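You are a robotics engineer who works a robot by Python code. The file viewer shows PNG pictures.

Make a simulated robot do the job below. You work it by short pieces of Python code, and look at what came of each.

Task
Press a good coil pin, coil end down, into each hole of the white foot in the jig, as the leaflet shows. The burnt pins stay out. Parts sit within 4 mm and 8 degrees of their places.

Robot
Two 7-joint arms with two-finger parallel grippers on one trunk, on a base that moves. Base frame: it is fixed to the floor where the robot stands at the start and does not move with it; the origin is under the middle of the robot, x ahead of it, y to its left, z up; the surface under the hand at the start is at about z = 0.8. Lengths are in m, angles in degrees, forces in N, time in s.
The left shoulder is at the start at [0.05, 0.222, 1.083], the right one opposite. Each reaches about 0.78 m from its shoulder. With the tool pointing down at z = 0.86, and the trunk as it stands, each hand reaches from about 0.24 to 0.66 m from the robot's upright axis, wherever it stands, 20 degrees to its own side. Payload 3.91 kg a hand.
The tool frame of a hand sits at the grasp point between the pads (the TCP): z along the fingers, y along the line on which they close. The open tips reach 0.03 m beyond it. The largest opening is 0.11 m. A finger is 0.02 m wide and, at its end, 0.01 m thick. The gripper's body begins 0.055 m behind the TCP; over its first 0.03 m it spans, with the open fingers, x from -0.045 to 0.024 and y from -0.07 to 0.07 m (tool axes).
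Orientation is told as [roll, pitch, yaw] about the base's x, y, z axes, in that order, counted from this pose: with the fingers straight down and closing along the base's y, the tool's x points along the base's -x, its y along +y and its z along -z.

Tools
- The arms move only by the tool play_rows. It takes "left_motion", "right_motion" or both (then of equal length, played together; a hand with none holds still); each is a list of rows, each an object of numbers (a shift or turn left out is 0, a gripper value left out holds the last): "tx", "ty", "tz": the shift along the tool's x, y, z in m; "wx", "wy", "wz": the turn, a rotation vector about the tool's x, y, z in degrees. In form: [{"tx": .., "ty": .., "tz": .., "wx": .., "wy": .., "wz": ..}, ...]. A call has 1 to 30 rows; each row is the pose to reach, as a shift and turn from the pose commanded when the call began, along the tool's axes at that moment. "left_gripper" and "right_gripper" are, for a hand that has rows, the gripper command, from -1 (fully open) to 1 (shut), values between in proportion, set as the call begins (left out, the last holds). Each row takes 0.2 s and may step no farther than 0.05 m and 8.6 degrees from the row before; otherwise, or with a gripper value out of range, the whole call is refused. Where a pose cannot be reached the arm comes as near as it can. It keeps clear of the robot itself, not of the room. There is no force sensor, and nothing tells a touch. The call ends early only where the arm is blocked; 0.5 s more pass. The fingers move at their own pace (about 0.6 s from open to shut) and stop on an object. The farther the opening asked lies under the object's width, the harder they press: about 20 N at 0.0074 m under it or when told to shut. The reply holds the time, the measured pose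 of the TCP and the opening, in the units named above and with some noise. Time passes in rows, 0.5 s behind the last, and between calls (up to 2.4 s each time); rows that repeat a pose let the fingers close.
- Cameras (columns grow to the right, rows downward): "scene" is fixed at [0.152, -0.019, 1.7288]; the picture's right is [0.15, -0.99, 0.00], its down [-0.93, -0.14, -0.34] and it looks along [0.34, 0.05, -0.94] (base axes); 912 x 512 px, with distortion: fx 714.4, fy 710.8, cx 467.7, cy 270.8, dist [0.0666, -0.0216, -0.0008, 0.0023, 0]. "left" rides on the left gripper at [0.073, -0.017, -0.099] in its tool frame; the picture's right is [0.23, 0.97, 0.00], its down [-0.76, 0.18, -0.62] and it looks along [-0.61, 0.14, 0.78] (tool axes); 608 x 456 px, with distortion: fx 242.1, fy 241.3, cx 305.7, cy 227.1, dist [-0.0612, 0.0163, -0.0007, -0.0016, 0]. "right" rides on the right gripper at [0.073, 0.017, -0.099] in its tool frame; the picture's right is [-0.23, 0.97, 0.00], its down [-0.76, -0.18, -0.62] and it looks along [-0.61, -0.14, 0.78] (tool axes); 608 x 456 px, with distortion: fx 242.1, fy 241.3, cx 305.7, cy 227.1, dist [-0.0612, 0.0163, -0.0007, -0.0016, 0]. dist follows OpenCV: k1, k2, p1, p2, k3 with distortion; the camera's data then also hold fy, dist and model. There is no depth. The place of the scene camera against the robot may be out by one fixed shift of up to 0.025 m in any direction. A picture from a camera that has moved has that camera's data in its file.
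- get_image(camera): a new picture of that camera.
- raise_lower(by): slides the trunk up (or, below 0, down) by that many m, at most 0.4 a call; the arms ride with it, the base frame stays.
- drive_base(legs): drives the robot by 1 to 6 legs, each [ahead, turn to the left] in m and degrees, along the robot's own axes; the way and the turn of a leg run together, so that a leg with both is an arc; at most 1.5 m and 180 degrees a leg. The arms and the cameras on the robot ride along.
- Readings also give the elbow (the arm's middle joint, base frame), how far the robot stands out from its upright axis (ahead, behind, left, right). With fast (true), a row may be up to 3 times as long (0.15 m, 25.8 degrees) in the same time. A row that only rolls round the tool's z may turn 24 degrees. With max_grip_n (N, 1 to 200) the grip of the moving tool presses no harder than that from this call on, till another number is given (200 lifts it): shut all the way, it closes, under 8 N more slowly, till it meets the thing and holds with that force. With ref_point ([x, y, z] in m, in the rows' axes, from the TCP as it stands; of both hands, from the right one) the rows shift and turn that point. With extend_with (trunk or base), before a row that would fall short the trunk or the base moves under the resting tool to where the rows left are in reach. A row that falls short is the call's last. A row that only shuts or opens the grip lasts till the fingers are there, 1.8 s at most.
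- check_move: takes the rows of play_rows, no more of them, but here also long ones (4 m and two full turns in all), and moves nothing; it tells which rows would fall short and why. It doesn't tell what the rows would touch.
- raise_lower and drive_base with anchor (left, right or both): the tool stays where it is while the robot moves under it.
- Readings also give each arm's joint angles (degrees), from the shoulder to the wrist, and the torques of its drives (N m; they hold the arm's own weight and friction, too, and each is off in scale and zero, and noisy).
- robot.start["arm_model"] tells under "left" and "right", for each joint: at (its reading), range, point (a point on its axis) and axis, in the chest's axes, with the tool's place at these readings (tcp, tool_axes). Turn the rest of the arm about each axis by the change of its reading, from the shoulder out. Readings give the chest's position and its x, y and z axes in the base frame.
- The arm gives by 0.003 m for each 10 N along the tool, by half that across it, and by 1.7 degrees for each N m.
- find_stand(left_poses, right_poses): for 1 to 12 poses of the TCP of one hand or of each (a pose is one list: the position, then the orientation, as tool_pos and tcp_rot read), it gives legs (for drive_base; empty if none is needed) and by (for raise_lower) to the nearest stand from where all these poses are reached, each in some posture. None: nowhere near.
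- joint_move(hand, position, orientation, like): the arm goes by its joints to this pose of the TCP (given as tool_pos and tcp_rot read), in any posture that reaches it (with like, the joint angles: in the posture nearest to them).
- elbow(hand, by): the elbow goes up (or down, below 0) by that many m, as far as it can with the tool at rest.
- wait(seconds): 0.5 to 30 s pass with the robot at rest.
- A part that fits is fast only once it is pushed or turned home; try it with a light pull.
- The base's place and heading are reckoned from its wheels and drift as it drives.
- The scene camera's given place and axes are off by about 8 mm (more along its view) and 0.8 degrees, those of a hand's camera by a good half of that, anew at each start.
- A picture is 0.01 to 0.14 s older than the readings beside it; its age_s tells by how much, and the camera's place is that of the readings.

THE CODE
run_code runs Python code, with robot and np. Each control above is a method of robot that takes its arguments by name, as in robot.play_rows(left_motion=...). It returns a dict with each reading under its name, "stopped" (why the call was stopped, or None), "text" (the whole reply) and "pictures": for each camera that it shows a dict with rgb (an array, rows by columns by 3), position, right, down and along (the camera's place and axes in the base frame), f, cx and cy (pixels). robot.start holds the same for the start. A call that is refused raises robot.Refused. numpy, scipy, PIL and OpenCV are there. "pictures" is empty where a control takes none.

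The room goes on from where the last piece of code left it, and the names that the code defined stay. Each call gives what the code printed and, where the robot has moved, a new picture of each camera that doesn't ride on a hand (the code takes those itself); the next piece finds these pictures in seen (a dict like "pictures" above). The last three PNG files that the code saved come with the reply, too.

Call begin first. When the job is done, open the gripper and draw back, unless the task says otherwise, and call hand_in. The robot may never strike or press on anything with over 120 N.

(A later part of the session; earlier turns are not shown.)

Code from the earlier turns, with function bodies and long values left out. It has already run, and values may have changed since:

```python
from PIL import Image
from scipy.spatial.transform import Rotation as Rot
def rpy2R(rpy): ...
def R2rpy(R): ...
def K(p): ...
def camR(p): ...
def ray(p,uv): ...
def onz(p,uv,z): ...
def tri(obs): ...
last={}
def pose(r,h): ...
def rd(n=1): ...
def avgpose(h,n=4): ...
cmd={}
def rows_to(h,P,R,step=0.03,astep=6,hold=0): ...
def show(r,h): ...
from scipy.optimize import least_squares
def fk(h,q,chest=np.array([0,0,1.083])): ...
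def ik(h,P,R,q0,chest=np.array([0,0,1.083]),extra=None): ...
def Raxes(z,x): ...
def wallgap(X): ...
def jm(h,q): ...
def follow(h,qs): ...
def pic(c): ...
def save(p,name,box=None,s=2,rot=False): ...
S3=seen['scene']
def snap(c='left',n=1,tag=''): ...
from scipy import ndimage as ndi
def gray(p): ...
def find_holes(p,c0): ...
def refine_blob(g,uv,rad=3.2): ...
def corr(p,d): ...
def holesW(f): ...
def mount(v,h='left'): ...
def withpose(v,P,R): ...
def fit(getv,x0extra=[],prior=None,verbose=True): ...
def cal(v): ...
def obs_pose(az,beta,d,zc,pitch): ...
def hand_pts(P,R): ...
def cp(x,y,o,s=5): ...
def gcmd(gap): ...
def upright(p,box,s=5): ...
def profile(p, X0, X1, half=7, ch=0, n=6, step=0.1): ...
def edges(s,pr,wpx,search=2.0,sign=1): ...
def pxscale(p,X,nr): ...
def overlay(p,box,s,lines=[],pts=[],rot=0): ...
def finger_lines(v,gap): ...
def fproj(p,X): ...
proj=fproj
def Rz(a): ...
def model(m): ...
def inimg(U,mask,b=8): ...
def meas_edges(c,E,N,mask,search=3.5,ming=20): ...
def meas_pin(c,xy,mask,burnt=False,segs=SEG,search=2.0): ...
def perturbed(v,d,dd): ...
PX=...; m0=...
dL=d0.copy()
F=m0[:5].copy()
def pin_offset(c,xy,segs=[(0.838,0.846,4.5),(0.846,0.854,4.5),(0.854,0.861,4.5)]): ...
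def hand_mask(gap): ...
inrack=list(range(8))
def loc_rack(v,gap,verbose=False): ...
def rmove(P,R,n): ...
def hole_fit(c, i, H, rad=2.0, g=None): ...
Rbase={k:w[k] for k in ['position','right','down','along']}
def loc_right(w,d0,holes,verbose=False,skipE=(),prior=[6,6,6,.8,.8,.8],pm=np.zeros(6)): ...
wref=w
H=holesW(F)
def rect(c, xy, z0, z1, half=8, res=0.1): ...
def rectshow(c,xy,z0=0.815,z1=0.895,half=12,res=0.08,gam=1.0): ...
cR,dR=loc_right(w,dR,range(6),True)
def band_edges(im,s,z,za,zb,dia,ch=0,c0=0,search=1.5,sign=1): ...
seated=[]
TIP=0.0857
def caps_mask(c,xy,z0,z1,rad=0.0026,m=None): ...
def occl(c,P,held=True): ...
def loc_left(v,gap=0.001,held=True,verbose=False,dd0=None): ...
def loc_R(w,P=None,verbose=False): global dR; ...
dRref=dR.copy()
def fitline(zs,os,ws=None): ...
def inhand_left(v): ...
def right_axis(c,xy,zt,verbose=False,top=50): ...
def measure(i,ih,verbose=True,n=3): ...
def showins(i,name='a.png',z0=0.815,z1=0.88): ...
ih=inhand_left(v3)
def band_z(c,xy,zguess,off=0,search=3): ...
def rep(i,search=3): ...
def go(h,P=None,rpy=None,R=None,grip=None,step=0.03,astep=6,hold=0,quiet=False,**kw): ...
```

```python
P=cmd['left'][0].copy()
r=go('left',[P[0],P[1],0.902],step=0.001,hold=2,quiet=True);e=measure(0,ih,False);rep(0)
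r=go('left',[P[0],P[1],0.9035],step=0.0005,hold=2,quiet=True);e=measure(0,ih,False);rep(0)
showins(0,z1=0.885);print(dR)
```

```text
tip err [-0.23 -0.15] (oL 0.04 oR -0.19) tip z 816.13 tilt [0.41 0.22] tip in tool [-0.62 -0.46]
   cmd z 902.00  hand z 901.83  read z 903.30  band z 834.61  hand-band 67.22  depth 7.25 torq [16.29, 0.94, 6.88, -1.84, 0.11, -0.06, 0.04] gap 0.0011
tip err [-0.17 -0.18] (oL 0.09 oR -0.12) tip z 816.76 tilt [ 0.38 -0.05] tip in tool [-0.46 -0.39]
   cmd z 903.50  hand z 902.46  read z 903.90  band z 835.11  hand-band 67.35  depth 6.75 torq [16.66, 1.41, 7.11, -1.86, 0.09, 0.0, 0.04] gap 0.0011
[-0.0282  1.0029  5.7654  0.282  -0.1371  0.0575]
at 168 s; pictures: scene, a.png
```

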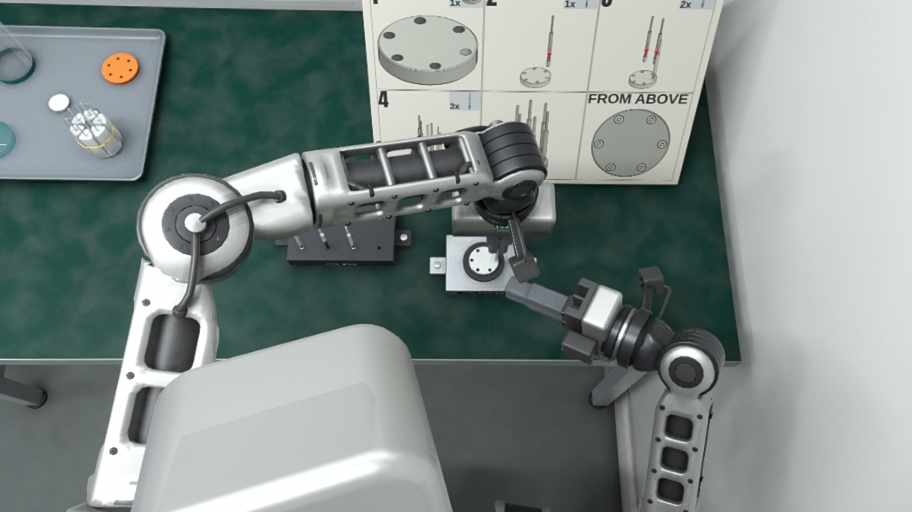

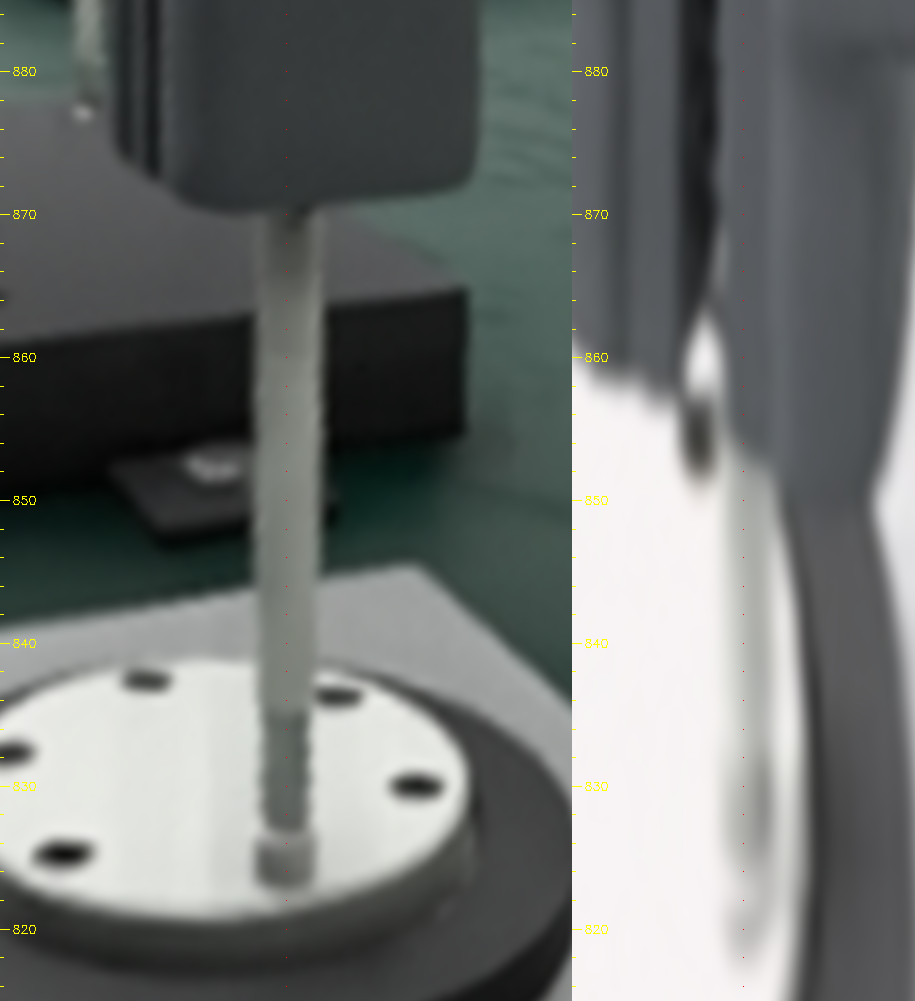

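```python
r=go('left',[P[0],P[1],0.899],step=0.001,hold=2,quiet=True);e=measure(0,ih,False);rep(0)
r=go('left',[P[0],P[1],0.9012],step=0.001,hold=1,quiet=True)
r=go('left',grip=gcmd(0.011),hold=4)
r=go('left',[P[0],P[1],0.94],step=0.008,hold=2)
seated.append(0)
w=snap('right',4,'chk');cR=loc_R(w,None,True)
x,h=right_axis(cR,H[0,:2],816.3,True);print('band',band_z(cR,H[0,:2],834.7))
Image.fromarray(rectshow(cR,F[:2]/1000,0.81,0.92,35,0.1)).save('a.png')
```

```text
tip err [-0.26 -0.3 ] (oL 0.16 oR -0.18) tip z 816.07 tilt [0.38 0.12] tip in tool [-0.7 -0.5]
   cmd z 899.00  hand z 901.77  read z 902.90  band z 834.84  hand-band 66.93  depth 7.01 torq [13.58, 0.68, 5.15, -1.46, 0.02, 0.08, 0.03] gap 0.0011
left t 171.6 pos [0.4802, -0.013, 0.9023] rot [-0.3, 0.0, 9.1] gap 0.0109 elb [0.3424, 0.2312, 1.1507] q [103.8, 5.8, -109.2, 74.5, 108.5, -76.9, 73.3] stop None out [0.527, 0.293, 0.301, 0.31]
left t 173.1 pos [0.482, -0.0143, 0.9408] rot [-0.3, 0.0, 9.0] gap 0.0109 elb [0.3353, 0.234, 1.1665] q [108.5, 5.7, -107.8, 73.5, 112.5, -80.6, 72.0] stop None out [0.527, 0.293, 0.301, 0.31]
 R d [-0.96  1.24  5.67  0.23 -0.08  0.02] [1, 3, 4, 5]
 right: off -0.18 tilt deg 0.2 n 19 [(6, -0.22), (8, -0.15), (10, -0.01), (14, -0.14), (16, -0.12), (18, -0.11), (24, 0.03), (26, -0.03), (30, -0.09), (32, -0.1), (34, -0.07), (36, -0.07), (38, 0.04), (40, -0.05), (42, -0.07), (44, -0.03), (46, -0.0), (48, 0.04), (50, -0.01)]
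band 834.8760583027062
at 173 s; pictures: scene, a.png
```

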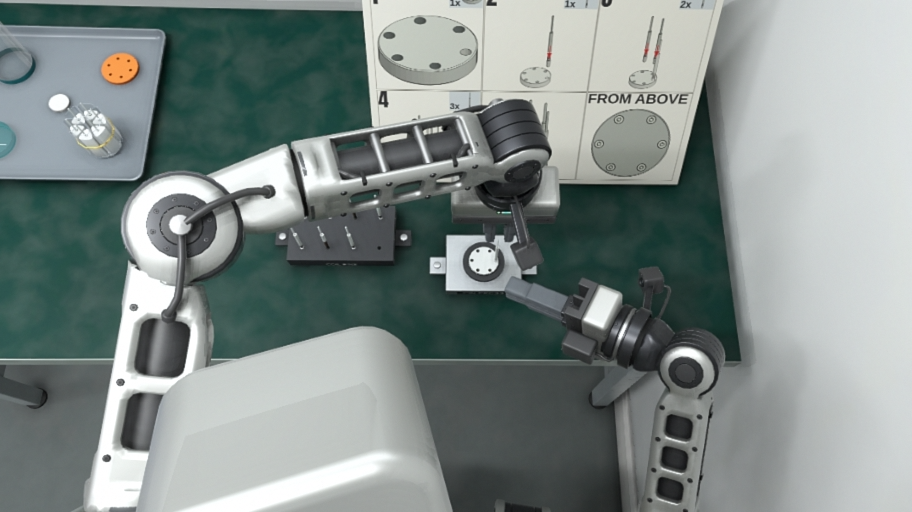

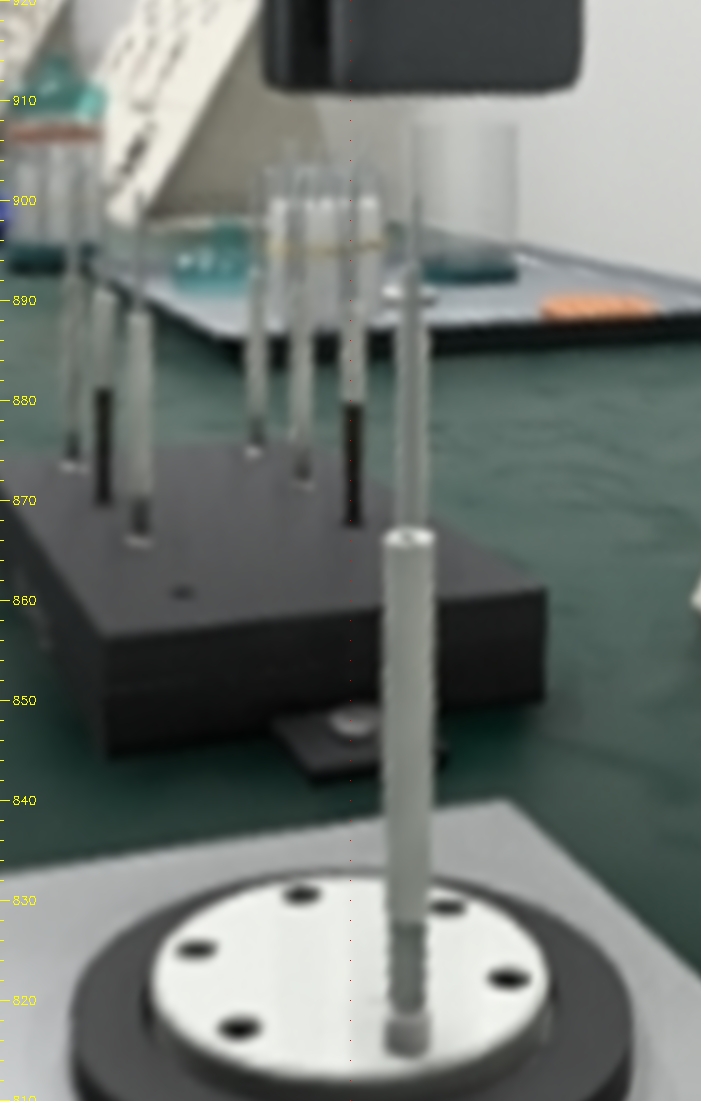

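```python
# right-camera feature biases from the reference picture (foot untouched then)
_c,_d=loc_right(wref,dRref,range(6));H0,E0,N0=model(m0);m00=m0.copy();dRref=_d.copy()
ebias={int(i):float((proj(_c,E0[i])[0]-u)@n) for i,u,n in meas_edges(_c,E0,N0,None,search=1.5,ming=12)}
hbias={i:proj(_c,H0[i])[0]-hole_fit(_c,i,H0) for i in range(6)}
def joint(v,w,gap=0.001,held=True,verbose=False,fprior=(.5,.5,2.)):
    global dR,m0,H,F
    w=dict(w);w.update(Rbase);x=np.r_[np.zeros(6),dR,m0[[0,1,3]]];hm=hand_mask(gap);f0=m0[[0,1,3]].copy()
    def mm(x): m=m0.copy();m[[0,1,3]]=x[12:];return m
    for it in range(3):
        Hh,E,N=model(mm(x));H=Hh;P=v['cmd'][0]+x[:3]/1000
        cl=perturbed(v,dL,x[:6]);cr=corr(w,x[6:12])
        om=occl(cl,P,held);dil=lambda m,n:ndi.binary_dilation(m,iterations=n)
        el=meas_edges(cl,E,N,dil(hm,2)|dil(om,3),search=3.5 if it==0 else 1.5,ming=25)
        ok=inimg(proj(cl,Hh),dil(hm,3)|dil(om,4));hl=[(i,hole_fit(cl,i,Hh)) for i in range(6) if ok[i] and i not in seated] if it else []
        om=occl(cr,P,held)
        er=[o for o in meas_edges(cr,E,N,dil(om,4),search=2.5 if it==0 else 1.5,ming=12) if int(o[0]) in ebias]
        ok=inimg(proj(cr,Hh),dil(om,4));hr=[(i,hole_fit(cr,i,Hh)) for i in range(6) if ok[i] and i not in seated] if it else []
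        def pk(e): return np.array([o[0] for o in e],int),np.array([o[1] for o in e]).reshape(-1,2),np.array([o[2] for o in e]).reshape(-1,2)
        li,lu,ln=pk(el);ri,ru,rn=pk(er);rb=np.array([ebias[int(i)] for i in ri])
        def res(x,split=False):
            Hh,E,N=model(mm(x));cl=perturbed(v,dL,x[:6]);cr=corr(w,x[6:12])
            a=((proj(cl,E[li])-lu)*ln).sum(1);b=np.array([proj(cl,Hh[i])[0]-u for i,u in hl]).ravel()
            c=((proj(cr,E[ri])-ru)*rn).sum(1)-rb;d=np.array([proj(cr,Hh[i])[0]-u-hbias[i] for i,u in hr]).ravel()
            if split: return a,b,c,d
            return np.r_[a/.2,b/.12,c/.15,d/.1,x[:6]/[2,2,3,.15,.15,.15],(x[6:12]-dRref)/[1,1,1,.1,.1,.1],(x[12:]-f0)/fprior]
        x=least_squares(res,x,loss='soft_l1').x
    a,b,c,d=res(x,True)
    dR=x[6:12];m0=mm(x);H=model(m0)[0];F=m0[:5].copy()
    if verbose: print(' dd',x[:6].round(2),'foot shift',(x[12:]-m00[[0,1,3]]).round(2),'nE',len(a),len(c),'resE',np.abs(a).mean().round(2),np.abs(c).mean().round(2),'\n  holesL',[o[0] for o in hl],b.round(2),'holesR',[o[0] for o in hr],d.round(2))
    return perturbed(v,dL,x[:6]),corr(w,dR),x[:6]
v=snap('left',3,'chk');w=snap('right',3,'chk')
joint(v,w,0.011,False,True)
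def pick(k):
    tgt=np.r_[PX[k]/1000,0.8975]
    P=cmd['left'][0]
    go('left',[P[0],P[1],max(P[2],0.945)],quiet=True)
    go('left',[tgt[0],tgt[1],0.945],rpy=[0,0,9],grip=gcmd(0.014),hold=1,quiet=True)
    go('left',[tgt[0],tgt[1],0.926],step=0.01,hold=2,quiet=True)
    v=snap('left',2,'pre');Pa,dd=loc_rack(v,0.0143,True)
    assert np.abs(dd[:3]).max()<3.5
    go('left',tgt-np.r_[dd[:2],0]/1000,step=0.008,hold=2,quiet=True)
    for i in range(4):
        v=snap('left',2,'pre');Pa,dd=loc_rack(v,0.0143);e=tgt-Pa;print(' off',(-e*1000).round(2))
        if np.linalg.norm(e[:2])<0.0003 and abs(e[2])<0.0006: break
        assert np.abs(e).max()<0.003
        go('left',cmd['left'][0]+e*[1,1,.8],hold=2,quiet=True)
    go('left',grip=gcmd(0.006),hold=2,quiet=True);r=go('left',grip=1,hold=5,quiet=True)
    P=cmd['left'][0].copy();v1=snap('left',2,'grip')
    go('left',P+[0,0,0.012],step=0.002,quiet=True)
    r=go('left',P+[0,0,0.026],step=0.005,hold=2);inrack.remove(k)
    v3=snap('left',4,'grip');ih=inhand_left(v3)
    Image.fromarray(np.hstack([overlay(v,(270,130,350,230),6) for v in (v,v1,v3)])).save('a.png')
    return ih
ih=pick(7)
```

```text
dd [ 0.26 -0.07 -0.09 -0.05 -0.01 -0.06] foot shift [-0.13 -0.21 -0.39] nE 30 31 resE 0.16 0.05 
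  holesL [2, 3, 4, 5] [-0.02 -0.06 -0.01  0.01 -0.01 -0.11 -0.04 -0.01] holesR [1, 3, 4, 5] [-0.01 -0.01 -0.06 -0.    0.02  0.   -0.09  0.03]
n 31 18 dd [-0.28  0.26 -1.32  0.12  0.01 -0.03] sd [0.08 0.13 0.47 0.11 0.06 0.02]
 off [-0.28  0.44  0.14]
 off [-0.13 -0.64  0.33]
 off [-0.35  0.27 -0.85]
 off [ 0.84 -0.07  0.27]
left t 186.0 pos [0.5181, 0.149, 0.9226] rot [0.0, 0.1, 9.1] gap 0.0007 elb [0.3122, 0.3451, 1.1598] q [107.6, 28.0, -111.8, 80.1, 107.8, -80.1, 56.5] stop None out [0.565, 0.293, 0.418, 0.31]
 in hand (left): off 0.38 tilt deg -0.03 [0.3  0.37 0.45 0.37 0.36 0.38 0.38 0.38 0.35 0.31]
at 186 s; pictures: scene, a.png
```

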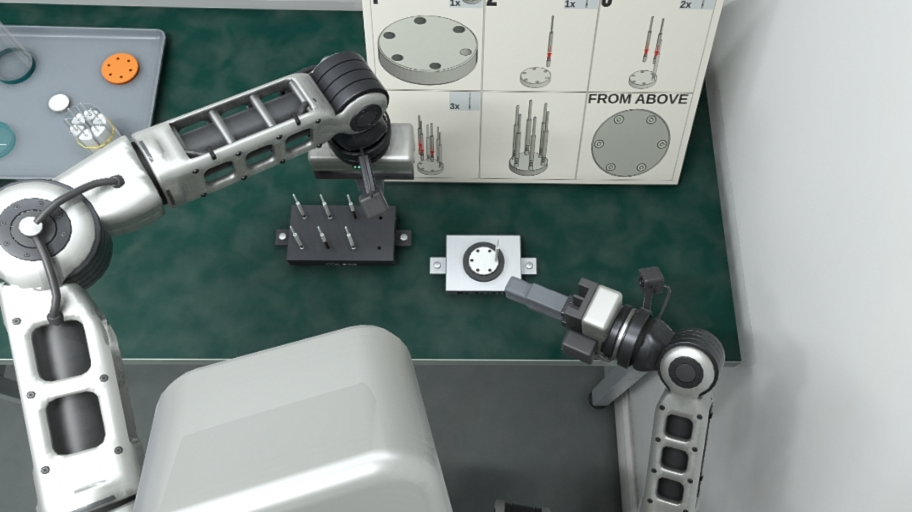

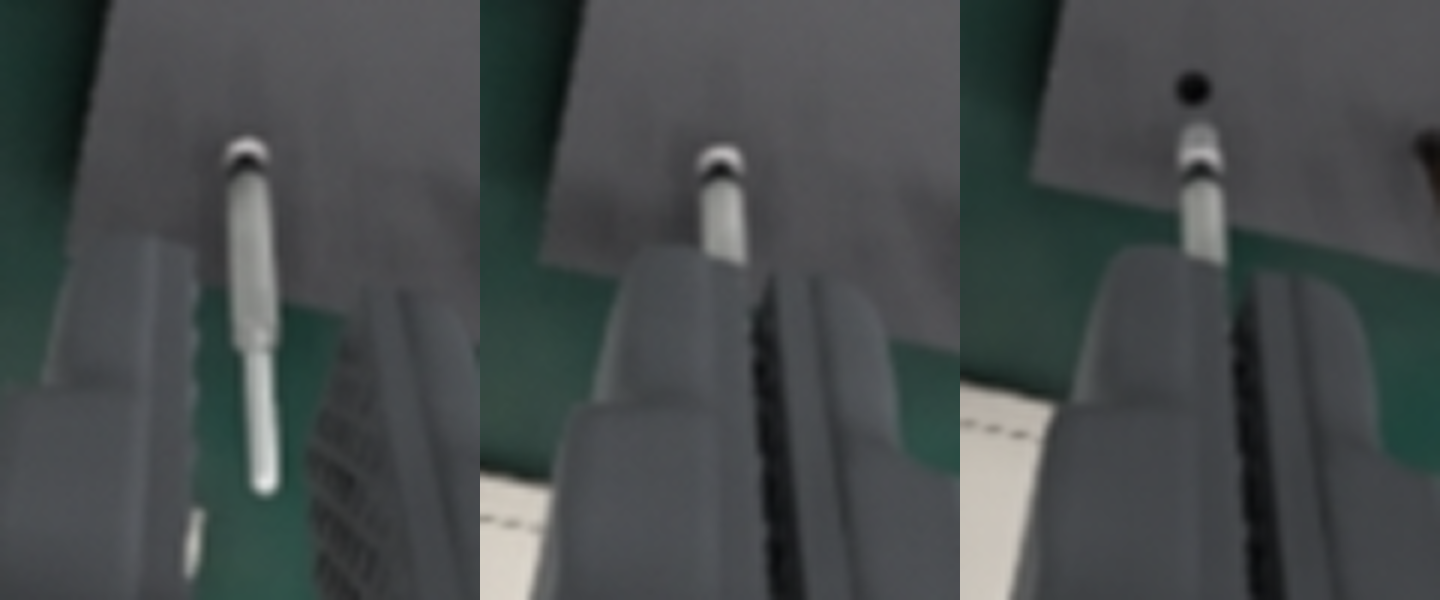

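```python
def measure(i,ih,verbose=False,n=3):
    v=snap('left',n,'ins');w=snap('right',n,'ins')
    cL,cR,dd=joint(v,w,verbose=verbose,fprior=(.3,.3,1.));P=v['cmd'][0]+dd[:3]/1000
    Rt=Rot.from_rotvec(np.radians(dd[3:])).as_matrix();tipT=P+Rt@np.array([0,0,-TIP])
    d=tipT-cL['position'];hL=np.array([d[1],-d[0]]);hL/=np.linalg.norm(hL)
    oL=(tipT[:2]-H[i,:2])@hL*1000+ih[0]
    x,hR=right_axis(cR,H[i,:2],tipT[2]*1000,verbose)
    A=np.array([hL,hR[:2]]);e=np.linalg.solve(A,[oL,x[0]]);t=np.degrees(np.linalg.solve(A,[ih[1]+(Rt@[0,0,1])[:2]@hL,x[1]]))
    tin=(H[i,:2]-tipT[:2])*1000+e
    print('tip err',e.round(2),'(oL %.2f oR %.2f)'%(oL,x[0]),'tip z %.2f'%(tipT[2]*1000),'tilt',t.round(2),'tip in tool',tin.round(2),'foot',(m0-m00)[[0,1,3]].round(2))
    last.update(cL=cL,cR=cR,P=P,e=e,tipz=tipT[2],tilt=t,oR=x[0],tin=tin,eh=(tipT[:2]-H[i,:2])*1000);return e
def rep(i,search=2.5):
    zb=band_z(last['cR'],H[i,:2],last['tipz']*1000+18.6,off=last['oR'],search=search)
    print('   cmd z %.2f  hand z %.2f  band z %.2f  hand-band %.2f  depth %.2f'%(cmd['left'][0][2]*1000,last['P'][2]*1000,zb,last['P'][2]*1000-zb,F[2]-(zb-18.3)),'torq',last['r']['left_joint torques'][:4],'gap',last['r']['left_finger_gap']);return zb
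def carry(i,yaw):
    P=cmd['left'][0]
    go('left',[P[0],P[1],0.997],step=0.025,quiet=True)
    go('left',[H[i,0],H[i,1],0.997],rpy=[0,0,yaw],step=0.025,hold=1,quiet=True)
    go('left',[H[i,0],H[i,1],0.932],step=0.012,hold=3)
    e=measure(i,ih,True);rep(i)
    assert np.linalg.norm(e)<2.2
    go('left',np.r_[cmd['left'][0][:2]-0.7*e/1000,0.917],step=0.004,hold=3,quiet=True)
    e=measure(i,ih,True);rep(i);showins(i,z1=0.90);return e
e=carry(1,15)
```

```text
left t 191.0 pos [0.4919, -0.0053, 0.9317] rot [0.1, 0.2, 15.0] gap 0.0007 elb [0.3354, 0.2344, 1.1649] q [106.8, 6.0, -108.6, 71.4, 111.6, -80.3, 75.7] stop None out [0.54, 0.293, 0.303, 0.31]
 dd [-0.87 -0.04 -0.55  0.03 -0.02 -0.11] foot shift [-0.14 -0.16 -0.33] nE 32 31 resE 0.15 0.03 
  holesL [2, 3, 4, 5] [-0.07 -0.06 -0.   -0.09 -0.1  -0.07 -0.01 -0.27] holesR [1, 3, 4, 5] [-0.02  0.    0.01 -0.05 -0.01 -0.01 -0.01  0.02]
 right: off -0.3 tilt deg 0.12 n 15 [(2, -0.37), (4, -0.34), (6, -0.27), (8, -0.27), (10, -0.25), (14, -0.19), (24, -0.23), (26, -0.32), (28, -0.27), (30, -0.19), (36, -0.25), (38, -0.23), (40, -0.12), (44, -0.38), (50, -0.19)]
tip err [-0.37 -0.22] (oL -0.01 oR -0.30) tip z 845.75 tilt [0.16 0.11] tip in tool [ 0.47 -0.15] foot [-0.14 -0.16 -0.33]
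   cmd z 932.00  hand z 931.45  band z 865.08  hand-band 66.37  depth -23.23 torq [17.26, 1.76, 7.11, -2.01] gap 0.0007
 dd [-0.19  0.2  -0.79  0.01 -0.01 -0.08] foot shift [-0.14 -0.14 -0.34] nE 31 28 resE 0.16 0.03 
  holesL [2, 3, 4, 5] [-0.05 -0.03 -0.26 -0.07 -0.04 -0.19  0.03 -0.07] holesR [1, 3, 4, 5] [-0.01 -0.05  0.01  0.    0.02  0.   -0.03  0.04]
 right: off 0.55 tilt deg -0.07 n 12 [(2, 0.75), (4, 0.64), (6, 0.53), (10, 0.54), (14, 0.51), (16, 0.54), (18, 0.47), (22, 0.51), (24, 0.53), (26, 0.54), (28, 0.52), (30, 0.53)]
tip err [0.63 0.18] (oL 0.18 oR 0.55) tip z 830.51 tilt [-0.08 -0.03] tip in tool [ 0.54 -0.11] foot [-0.14 -0.14 -0.34]
   cmd z 917.00  hand z 916.21  band z 848.66  hand-band 67.55  depth -6.81 torq [16.77, 1.64, 7.04, -1.98] gap 0.0007
at 193 s; pictures: scene, a.png
```

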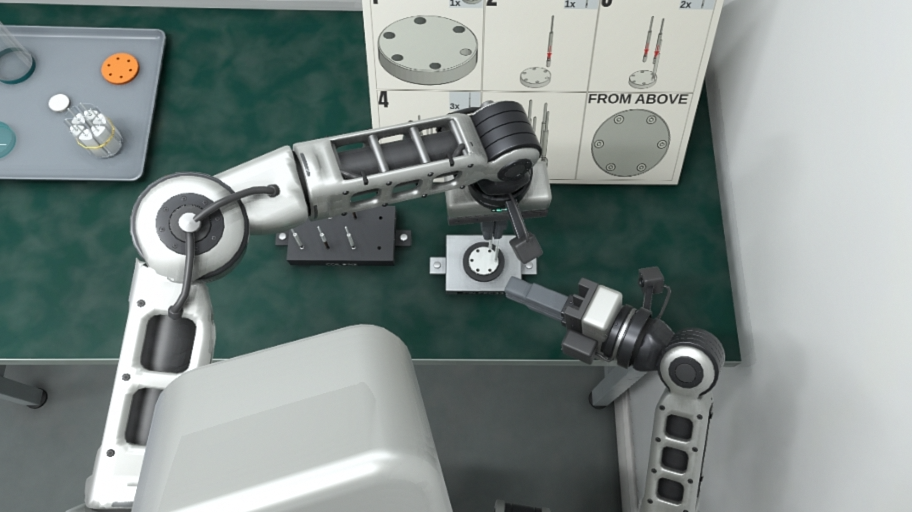

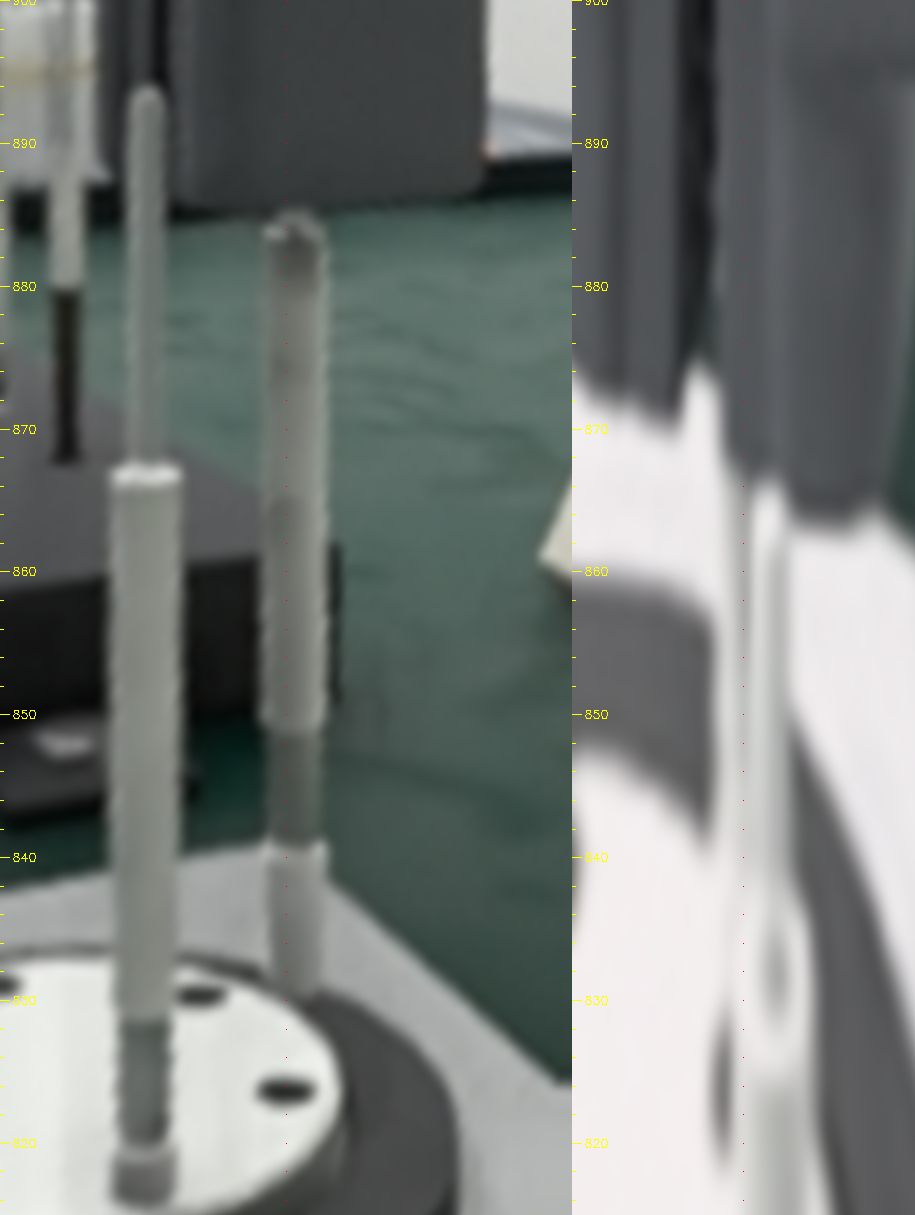

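```python
def approach(i):
    e=last['e']
    go('left',cmd['left'][0]-np.r_[0.6*e/1000,last['tipz']-0.8262],step=0.0012,hold=3,quiet=True);e=measure(i,ih)
    for j in range(6):
        if np.linalg.norm(e)<0.3: break
        go('left',cmd['left'][0]-np.r_[0.6*e/1000,0.5*(last['tipz']-0.8258)],step=0.0003,hold=3,quiet=True);e=measure(i,ih)
    rep(i)
    if np.linalg.norm(e)>=0.35: print('not aligned');return False
    go('left',cmd['left'][0]-np.r_[0.3*e/1000,last['tipz']-0.8212],step=0.0007,hold=2,quiet=True);e=measure(i,ih);rep(i)
    showins(i,z1=0.90);return True
approach(1)
```

```text
tip err [-0.3   0.21] (oL -0.34 oR -0.35) tip z 826.66 tilt [0.09 0.06] tip in tool [ 0.48 -0.14] foot [-0.15 -0.12 -0.32]
tip err [-0.18  0.28] (oL -0.33 oR -0.25) tip z 826.82 tilt [0.05 0.02] tip in tool [ 0.5  -0.13] foot [-0.16 -0.14 -0.33]
tip err [0.83 0.49] (oL 0.02 oR 0.66) tip z 825.67 tilt [-0.22 -0.14] tip in tool [ 0.57 -0.09] foot [-0.15 -0.14 -0.28]
tip err [ 0.06 -0.11] (oL 0.12 oR 0.09) tip z 825.71 tilt [-0.42 -0.25] tip in tool [ 0.66 -0.03] foot [-0.11 -0.51 -0.95]
   cmd z 911.82  hand z 911.41  band z 843.58  hand-band 67.83  depth -1.73 torq [16.86, 1.19, 6.89, -2.0] gap 0.0007
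tip err [0.01 0.09] (oL -0.07 oR -0.02) tip z 822.61 tilt [-0.16  0.04] tip in tool [ 0.55 -0.1 ] foot [ 0.05 -0.36 -1.56]
   cmd z 907.30  hand z 908.31  band z 840.33  hand-band 67.98  depth 1.53 torq [14.63, 1.02, 5.48, -1.79] gap 0.0007
at 199 s; pictures: scene, a.png
```

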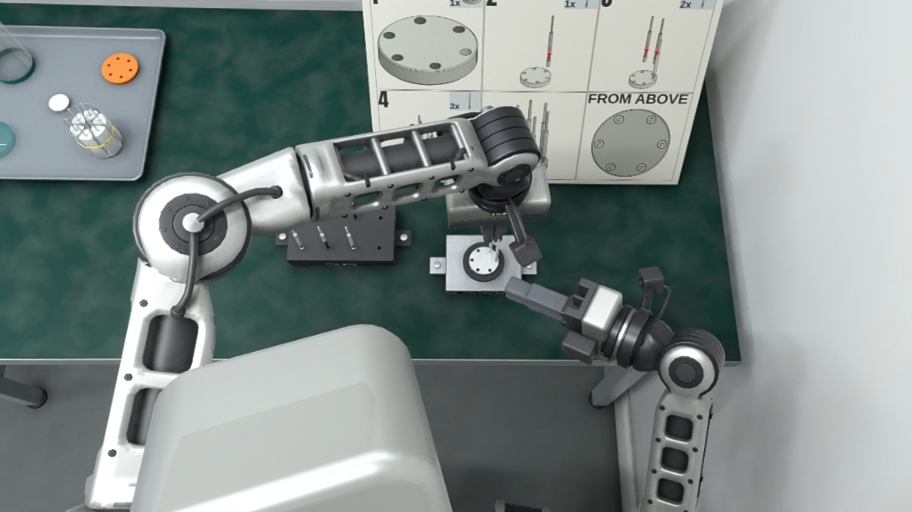

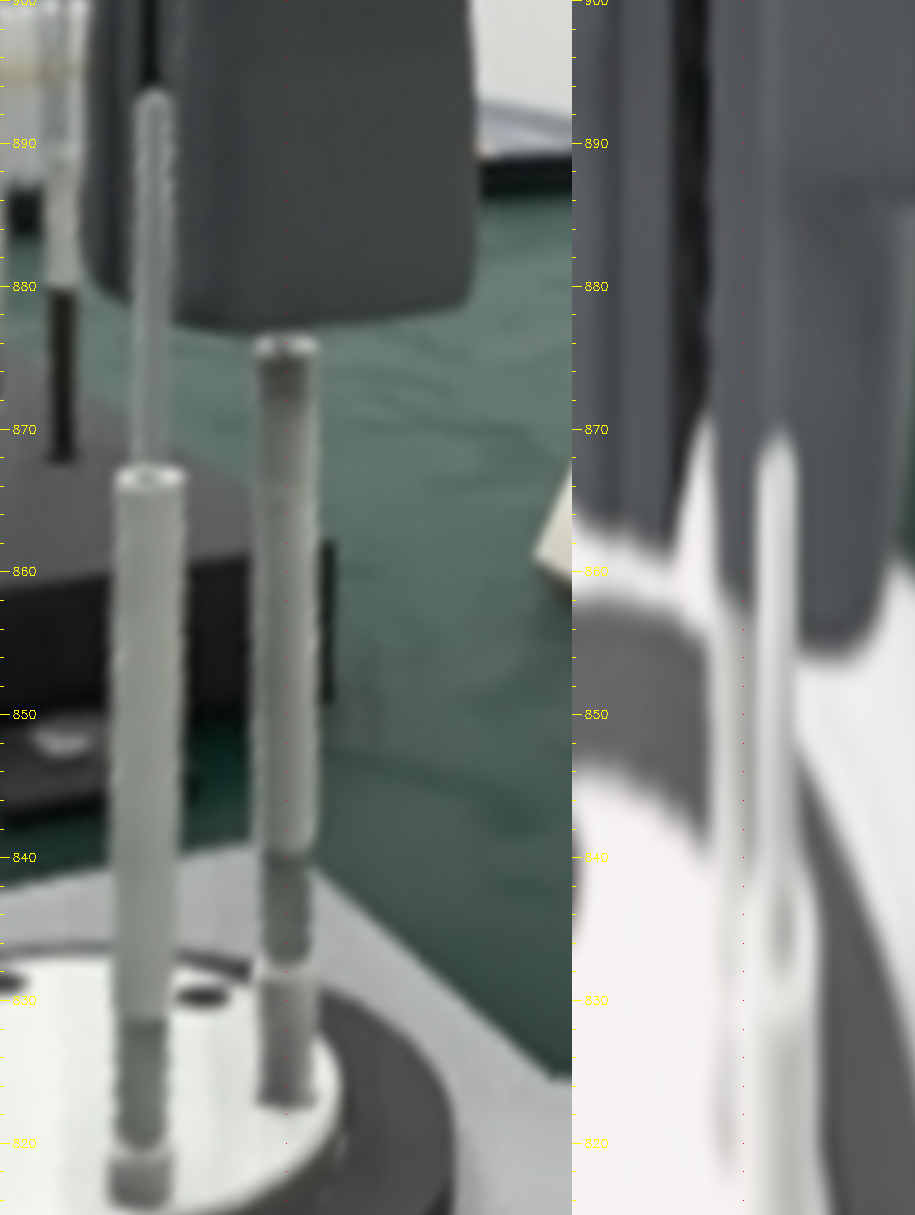

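```python
def press(i):
    zs=[];hb0=None
    for j in range(12):
        r=go('left',cmd['left'][0]-[0,0,0.0015],step=0.0005,hold=2,quiet=True)
        e=measure(i,ih,n=2);zb=rep(i);zs.append(zb);lag=(last['P'][2]-cmd['left'][0][2])*1000
        if np.linalg.norm(last['tilt'])>2.5 or r['stopped'] or lag>7.5: print('STOP');showins(i,z1=.9);return False
        if F[2]-(zb-18.3)>6.3 and lag>4.3: break
    showins(i,z1=.9);return True
ok=press(1)
```

```text
tip err [0.01 0.1 ] (oL -0.08 oR -0.02) tip z 821.70 tilt [-0.17  0.03] tip in tool [ 0.54 -0.11] foot [ 0.12 -0.33 -1.69]
   cmd z 905.80  hand z 907.40  band z 839.46  hand-band 67.94  depth 2.39 torq [14.28, 0.9, 5.26, -1.52] gap 0.0007
tip err [-0.06 -0.  ] (oL -0.03 oR -0.06) tip z 821.04 tilt [-0.14  0.02] tip in tool [ 0.45 -0.16] foot [ 0.25 -0.31 -1.67]
   cmd z 904.30  hand z 906.74  band z 838.77  hand-band 67.97  depth 3.08 torq [13.72, 0.81, 4.98, -1.5] gap 0.0007
tip err [-0.01 -0.02] (oL 0.01 oR -0.01) tip z 820.34 tilt [-0.15  0.06] tip in tool [ 0.54 -0.11] foot [ 0.42 -0.31 -1.62]
   cmd z 902.80  hand z 906.04  band z 838.12  hand-band 67.92  depth 3.73 torq [13.29, 0.88, 4.61, -1.27] gap 0.0007
tip err [0.09 0.22] (oL -0.14 oR 0.03) tip z 817.74 tilt [-0.33 -0.06] tip in tool [ 0.65 -0.04] foot [ 0.44 -0.35 -1.47]
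   cmd z 901.30  hand z 903.44  band z 835.52  hand-band 67.92  depth 6.33 torq [13.75, 1.61, 4.85, -1.46] gap 0.0007
tip err [0.09 0.05] (oL 0.01 oR 0.07) tip z 816.94 tilt [-0.25 -0.12] tip in tool [ 0.59 -0.07] foot [ 0.42 -0.33 -1.25]
   cmd z 899.80  hand z 902.64  band z 834.73  hand-band 67.91  depth 7.12 torq [13.7, 0.73, 4.98, -1.7] gap 0.0007
tip err [ 0.04 -0.07] (oL 0.08 oR 0.06) tip z 816.59 tilt [-0.25 -0.11] tip in tool [ 0.51 -0.13] foot [ 0.42 -0.31 -1.22]
   cmd z 898.30  hand z 902.29  band z 834.60  hand-band 67.69  depth 7.25 torq [12.84, 0.89, 4.2, -0.57] gap 0.0007
tip err [-0.1  -0.25] (oL 0.16 oR -0.03) tip z 816.40 tilt [-0.03  0.03] tip in tool [ 0.34 -0.23] foot [ 0.43 -0.34 -1.25]
   cmd z 896.80  hand z 902.10  band z 834.30  hand-band 67.80  depth 7.55 torq [10.63, 0.39, 3.04, -1.13] gap 0.0007
at 207 s; pictures: scene, a.png
```

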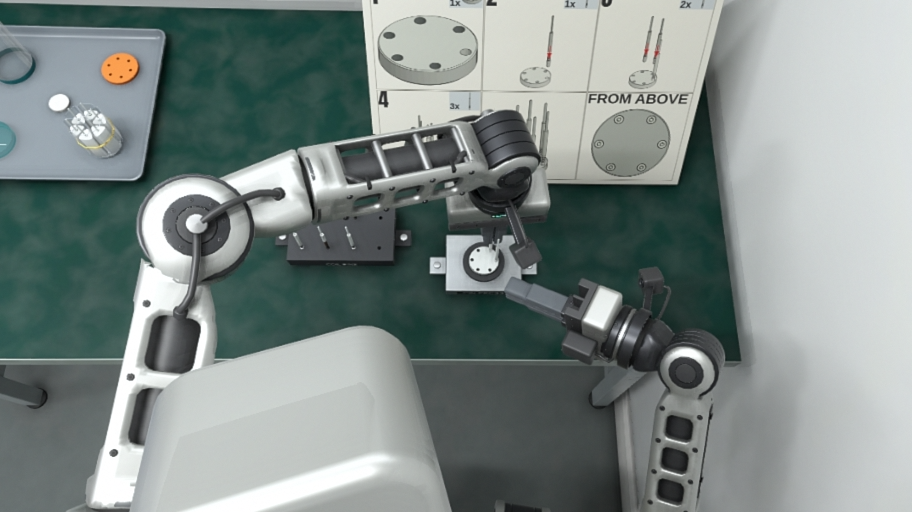

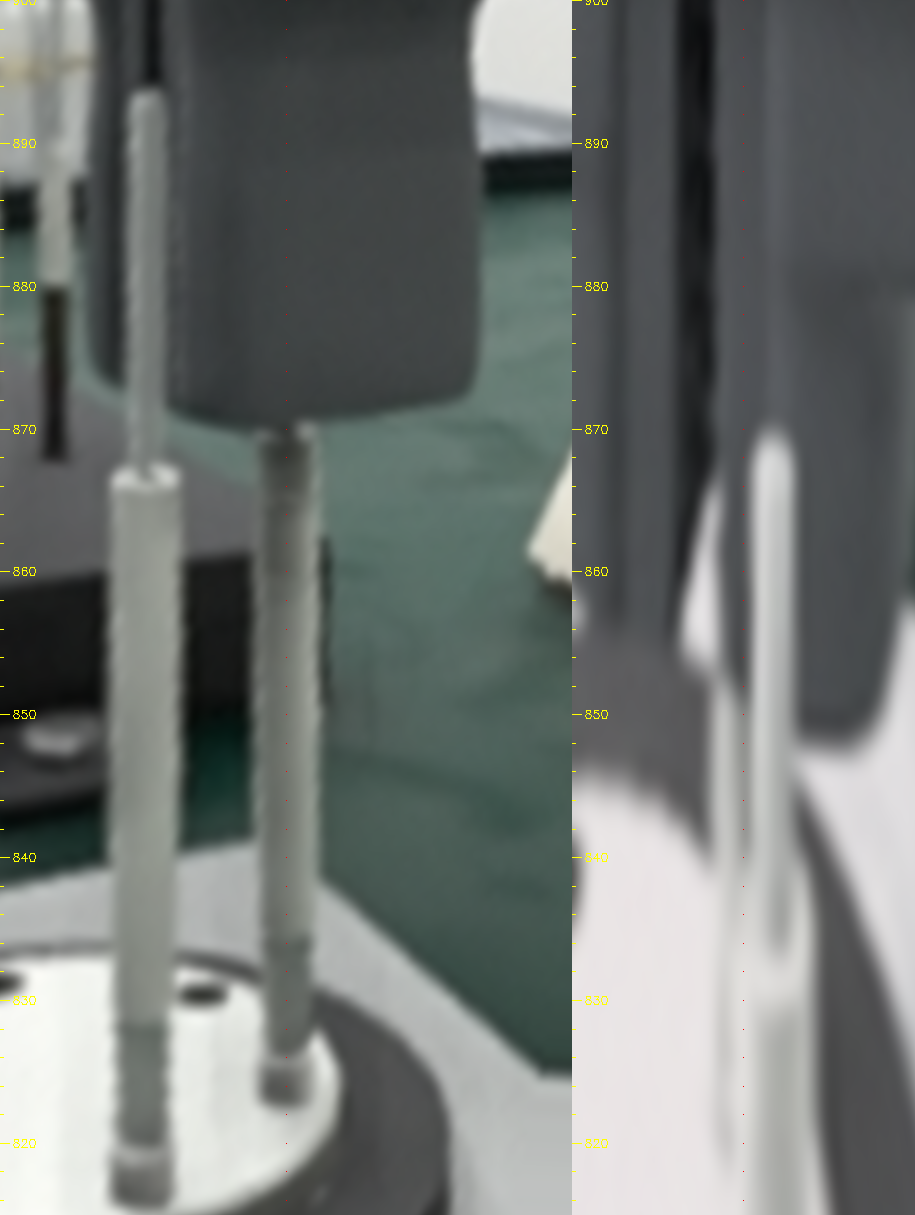

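```python
def release(i):
    P=cmd['left'][0].copy()
    go('left',[P[0],P[1],last['P'][2]-0.0007],step=0.001,hold=1,quiet=True)
    go('left',grip=gcmd(0.011),hold=4,quiet=True)
    r=go('left',[P[0],P[1],0.945],step=0.006,hold=2)
    seated.append(i)
    v=snap('left',3,'chk');w=snap('right',3,'chk');cL,cR,dd=joint(v,w,0.011,False,True)
    for j in seated:
        x,h=right_axis(cR,H[j,:2],816.3);print(' pin',j,'off %.2f tilt %.2f band %.2f'%(x[0],np.degrees(x[1]),band_z(cR,H[j,:2],834.7,off=x[0],search=2.5)))
    Image.fromarray(rectshow(cR,F[:2]/1000,0.81,0.91,30,0.1)).save('b.png')
def pick(k):
    tgt=np.r_[PX[k]/1000,0.8975]
    P=cmd['left'][0]
    go('left',[P[0],P[1],max(P[2],0.945)],quiet=True)
    go('left',[tgt[0],tgt[1],0.945],rpy=[0,0,9],grip=gcmd(0.014),hold=1,quiet=True)
    go('left',[tgt[0],tgt[1],0.926],step=0.01,hold=2,quiet=True)
    v=snap('left',2,'pre');Pa,dd=loc_rack(v,0.0143,True)
    assert np.abs(dd[:3]).max()<3.5
    go('left',tgt-np.r_[dd[:2]*.7,0]/1000,step=0.008,hold=2,quiet=True)
    for i in range(7):
        v=snap('left',2,'pre');Pa,dd=loc_rack(v,0.0143);e=tgt-Pa;print(' off',(-e*1000).round(2))
        if np.linalg.norm(e[:2])<0.0004 and abs(e[2])<0.0007: break
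        assert np.abs(e).max()<0.003
        if i<6: go('left',cmd['left'][0]+e*0.5,hold=2,quiet=True)
    go('left',grip=gcmd(0.006),hold=2,quiet=True);r=go('left',grip=1,hold=5,quiet=True)
    P=cmd['left'][0].copy();v1=snap('left',2,'grip')
    go('left',P+[0,0,0.012],step=0.002,quiet=True)
    r=go('left',P+[0,0,0.026],step=0.005,hold=2);inrack.remove(k)
    v3=snap('left',4,'grip');ih=inhand_left(v3)
    Image.fromarray(np.hstack([overlay(v,(270,130,350,230),6) for v in (v,v1,v3)])).save('a.png')
    return ih
release(1)
ih=pick(2)
```

```text
left t 211.8 pos [0.4919, -0.0047, 0.9452] rot [0.1, 0.1, 14.9] gap 0.0111 elb [0.3347, 0.2329, 1.1739] q [107.8, 6.0, -107.8, 70.9, 112.2, -81.7, 75.5] stop None out [0.54, 0.293, 0.303, 0.31]
 dd [ 0.34  0.21  0.16  0.05 -0.   -0.04] foot shift [ 0.41 -0.31 -1.28] nE 35 26 resE 0.14 0.04 
  holesL [2, 3, 4, 5] [-0.06 -0.07  0.08  0.01 -0.14 -0.11  0.01 -0.15] holesR [3, 4, 5] [-0.   -0.02 -0.07  0.   -0.01 -0.  ]
 pin 0 off -0.05 tilt 0.05 band 834.70
 pin 1 off -0.08 tilt -0.22 band 834.61
n 17 28 dd [ 0.34  0.36  0.74 -0.06 -0.06  0.02] sd [0.14 0.13 0.38 0.09 0.09 0.03]
 off [-0.53 -1.07 -0.35]
 off [-0.79  0.02  0.56]
 off [ 0.11 -0.23  0.25]
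left t 223.6 pos [0.4684, 0.1756, 0.9231] rot [-0.2, -0.1, 9.0] gap 0.0009 elb [0.2804, 0.392, 1.1651] q [111.9, 37.7, -114.4, 95.9, 106.4, -78.0, 61.9] stop None out [0.516, 0.293, 0.461, 0.31]
 in hand (left): off 0.24 tilt deg 0.16 [0.24 0.25 0.23 0.31 0.33 0.33 0.28 0.28 0.31 0.33]
at 224 s; pictures: scene, b.png, a.png
```

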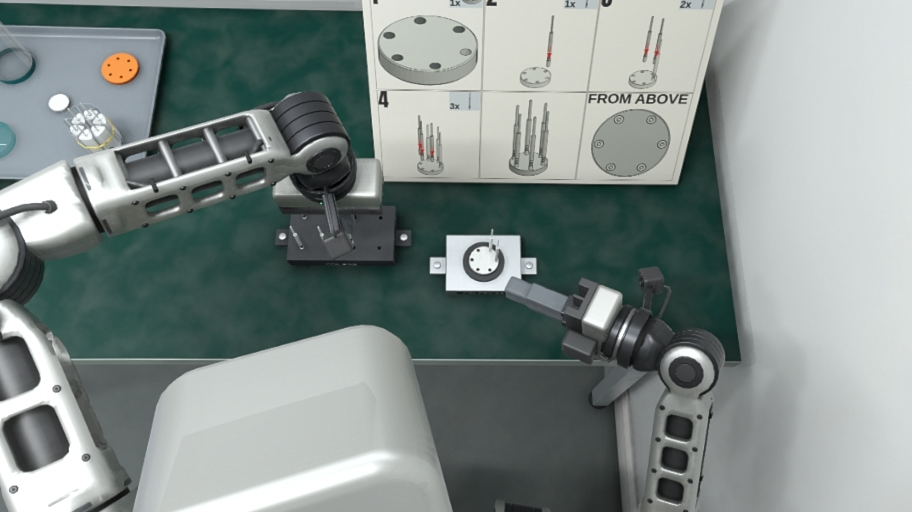

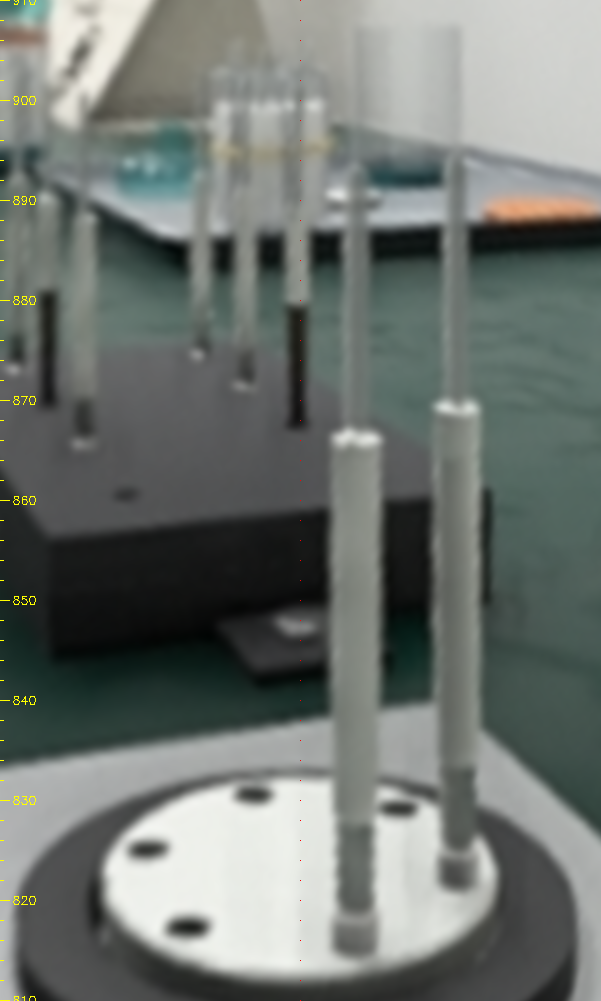

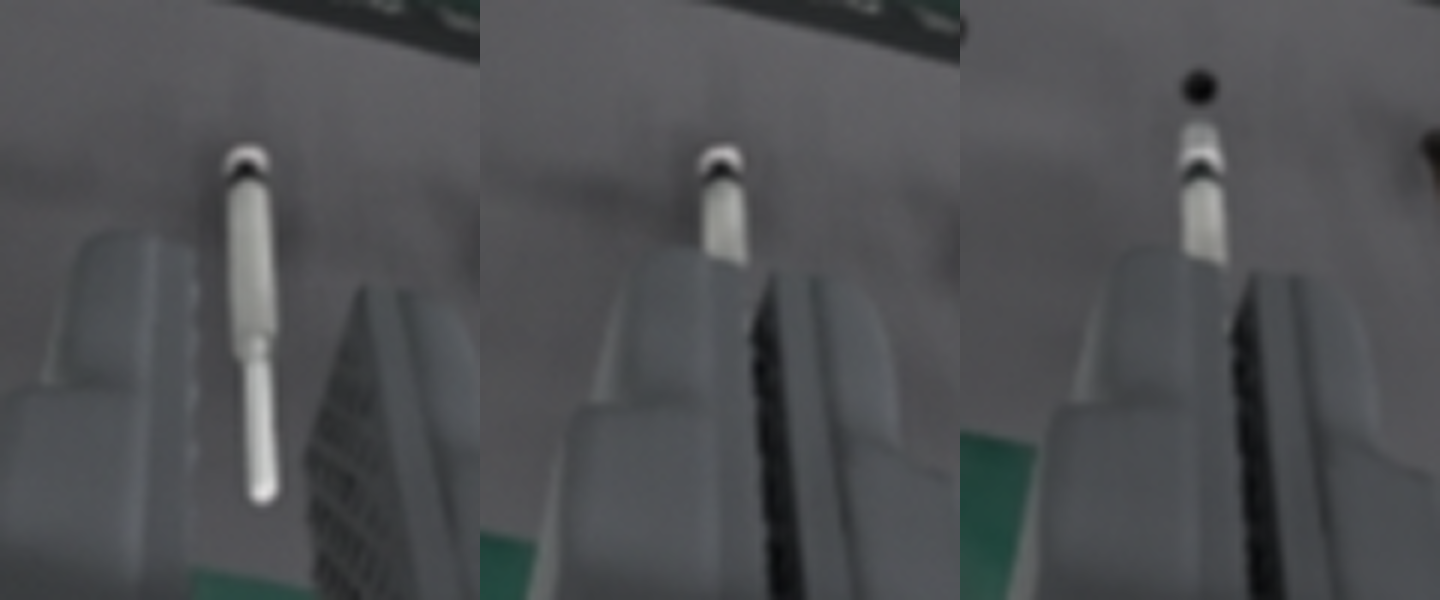

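```python
fixed={'tin':None}
_measure=measure
def measure(i,ih,verbose=False,n=3):
    e=_measure(i,ih,verbose,n)
    if fixed['tin'] is not None:
        e=last['eh']+fixed['tin'];last['e']=e;print('   from hand pose:',e.round(2))
        d=H[i,:2]-last['cR']['position'][:2];d/=np.linalg.norm(d);last['oR']=e@[d[1],-d[0]]
    return e
yaw=-60
P=cmd['left'][0]
go('left',[P[0],P[1],0.997],step=0.025,quiet=True)
go('left',[H[3,0],H[3,1],0.997],rpy=[0,0,yaw],step=0.025,hold=1,quiet=True)
go('left',[H[3,0],H[3,1],0.93],step=0.012,hold=3)
tins=[]
measure(3,ih,True);tins.append(last['tin']);rep(3)
go('left',[H[3,0],H[3,1],0.92],step=0.004,hold=3,quiet=True)
measure(3,ih,True);tins.append(last['tin']);rep(3);showins(3,'b.png',z1=.9)
fixed['tin']=np.mean(tins,0)
go('left',[H[3,0],H[3,1],0.935],step=0.005,quiet=True)
go('left',np.r_[H[2,:2]-fixed['tin']/1000,0.932],step=0.004,hold=3,quiet=True)
e=measure(2,ih,True);showins(2,z1=.9)
```

```text
left t 229.4 pos [0.4763, 0.017, 0.9322] rot [0.0, 0.0, -59.9] gap 0.0009 elb [0.3363, 0.2688, 1.1565] q [105.0, 12.4, -104.0, 80.0, 106.4, -82.3, 4.8] stop None out [0.536, 0.293, 0.333, 0.31]
 dd [-0.17 -0.58  0.46 -0.11 -0.05  0.06] foot shift [ 0.43 -0.32 -1.23] nE 30 26 resE 0.15 0.04 
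  holesL [3, 4, 5] [-0.02 -0.08 -0.01 -0.03  0.04 -0.05] holesR [3, 4, 5] [ 0.03 -0.03 -0.08 -0.01  0.01 -0.05]
 right: off 0.02 tilt deg -0.2 n 17 [(2, -0.04), (4, 0.01), (6, -0.01), (8, -0.03), (10, 0.02), (18, -0.04), (22, -0.07), (24, -0.05), (26, -0.05), (28, 0.09), (30, 0.08), (32, -0.09), (34, -0.1), (36, -0.12), (38, -0.11), (48, -0.54), (50, -0.31)]
tip err [-0.16 -1.02] (oL 0.85 oR 0.02) tip z 844.76 tilt [-0.19  0.03] tip in tool [-0.05 -0.27] foot [ 0.43 -0.32 -1.23]
   cmd z 930.00  hand z 930.46  band z 865.65  hand-band 64.81  depth -23.80 torq [16.53, 0.81, 7.58, -1.59] gap 0.0009
 dd [-0.71 -0.21 -0.56 -0.13 -0.04  0.07] foot shift [ 0.45 -0.27 -1.19] nE 29 25 resE 0.17 0.04 
  holesL [4, 5] [-0.05 -0.14  0.03  0.  ] holesR [3, 4, 5] [ 0.01 -0.02 -0.08 -0.02 -0.02 -0.07]
 right: off -0.61 tilt deg 0.05 n 23 [(2, -0.55), (4, -0.61), (6, -0.63), (8, -0.69), (10, -0.65), (14, -0.56), (16, -0.58), (18, -0.62), (22, -0.61), (24, -0.59), (26, -0.58), (28, -0.57), (30, -0.61), (32, -0.59), (34, -0.55), (36, -0.56), (38, -0.58), (40, -0.6), (42, -0.59), (44, -0.61), (46, -0.56), (48, -0.57), (50, -0.57)]
tip err [-0.74 -0.69] (oL 1.01 oR -0.61) tip z 833.74 tilt [ 0.02 -0.16] tip in tool [-0.08 -0.25] foot [ 0.45 -0.27 -1.19]
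   cmd z 920.00  hand z 919.44  band z 851.81  hand-band 67.63  depth -9.95 torq [17.01, 0.84, 7.58, -1.51] gap 0.0009
 dd [ 0.23 -1.1  -0.93 -0.03  0.    0.03] foot shift [ 0.41 -0.34 -1.19] nE 30 26 resE 0.16 0.04 
  holesL [2, 3, 4, 5] [ 0.02 -0.17 -0.07 -0.01  0.1  -0.08  0.05 -0.06] holesR [3, 4, 5] [ 0.02 -0.02 -0.05 -0.    0.02 -0.03]
 right: off 0.37 tilt deg 0.11 n 14 [(16, -0.13), (18, -0.3), (22, 0.41), (24, 0.4), (26, 0.41), (28, 0.48), (30, 0.43), (32, 0.41), (34, 0.41), (36, 0.46), (38, 0.5), (40, 0.49), (46, 0.44), (50, 0.36)]
tip err [ 0.14 -0.96] (oL 0.60 oR 0.37) tip z 845.37 tilt [ 0.05 -0.23] tip in tool [-0.2  -0.14] foot [ 0.41 -0.34 -1.19]
   from hand pose: [ 0.27 -1.08]
at 234 s; pictures: scene, b.png, a.png
```

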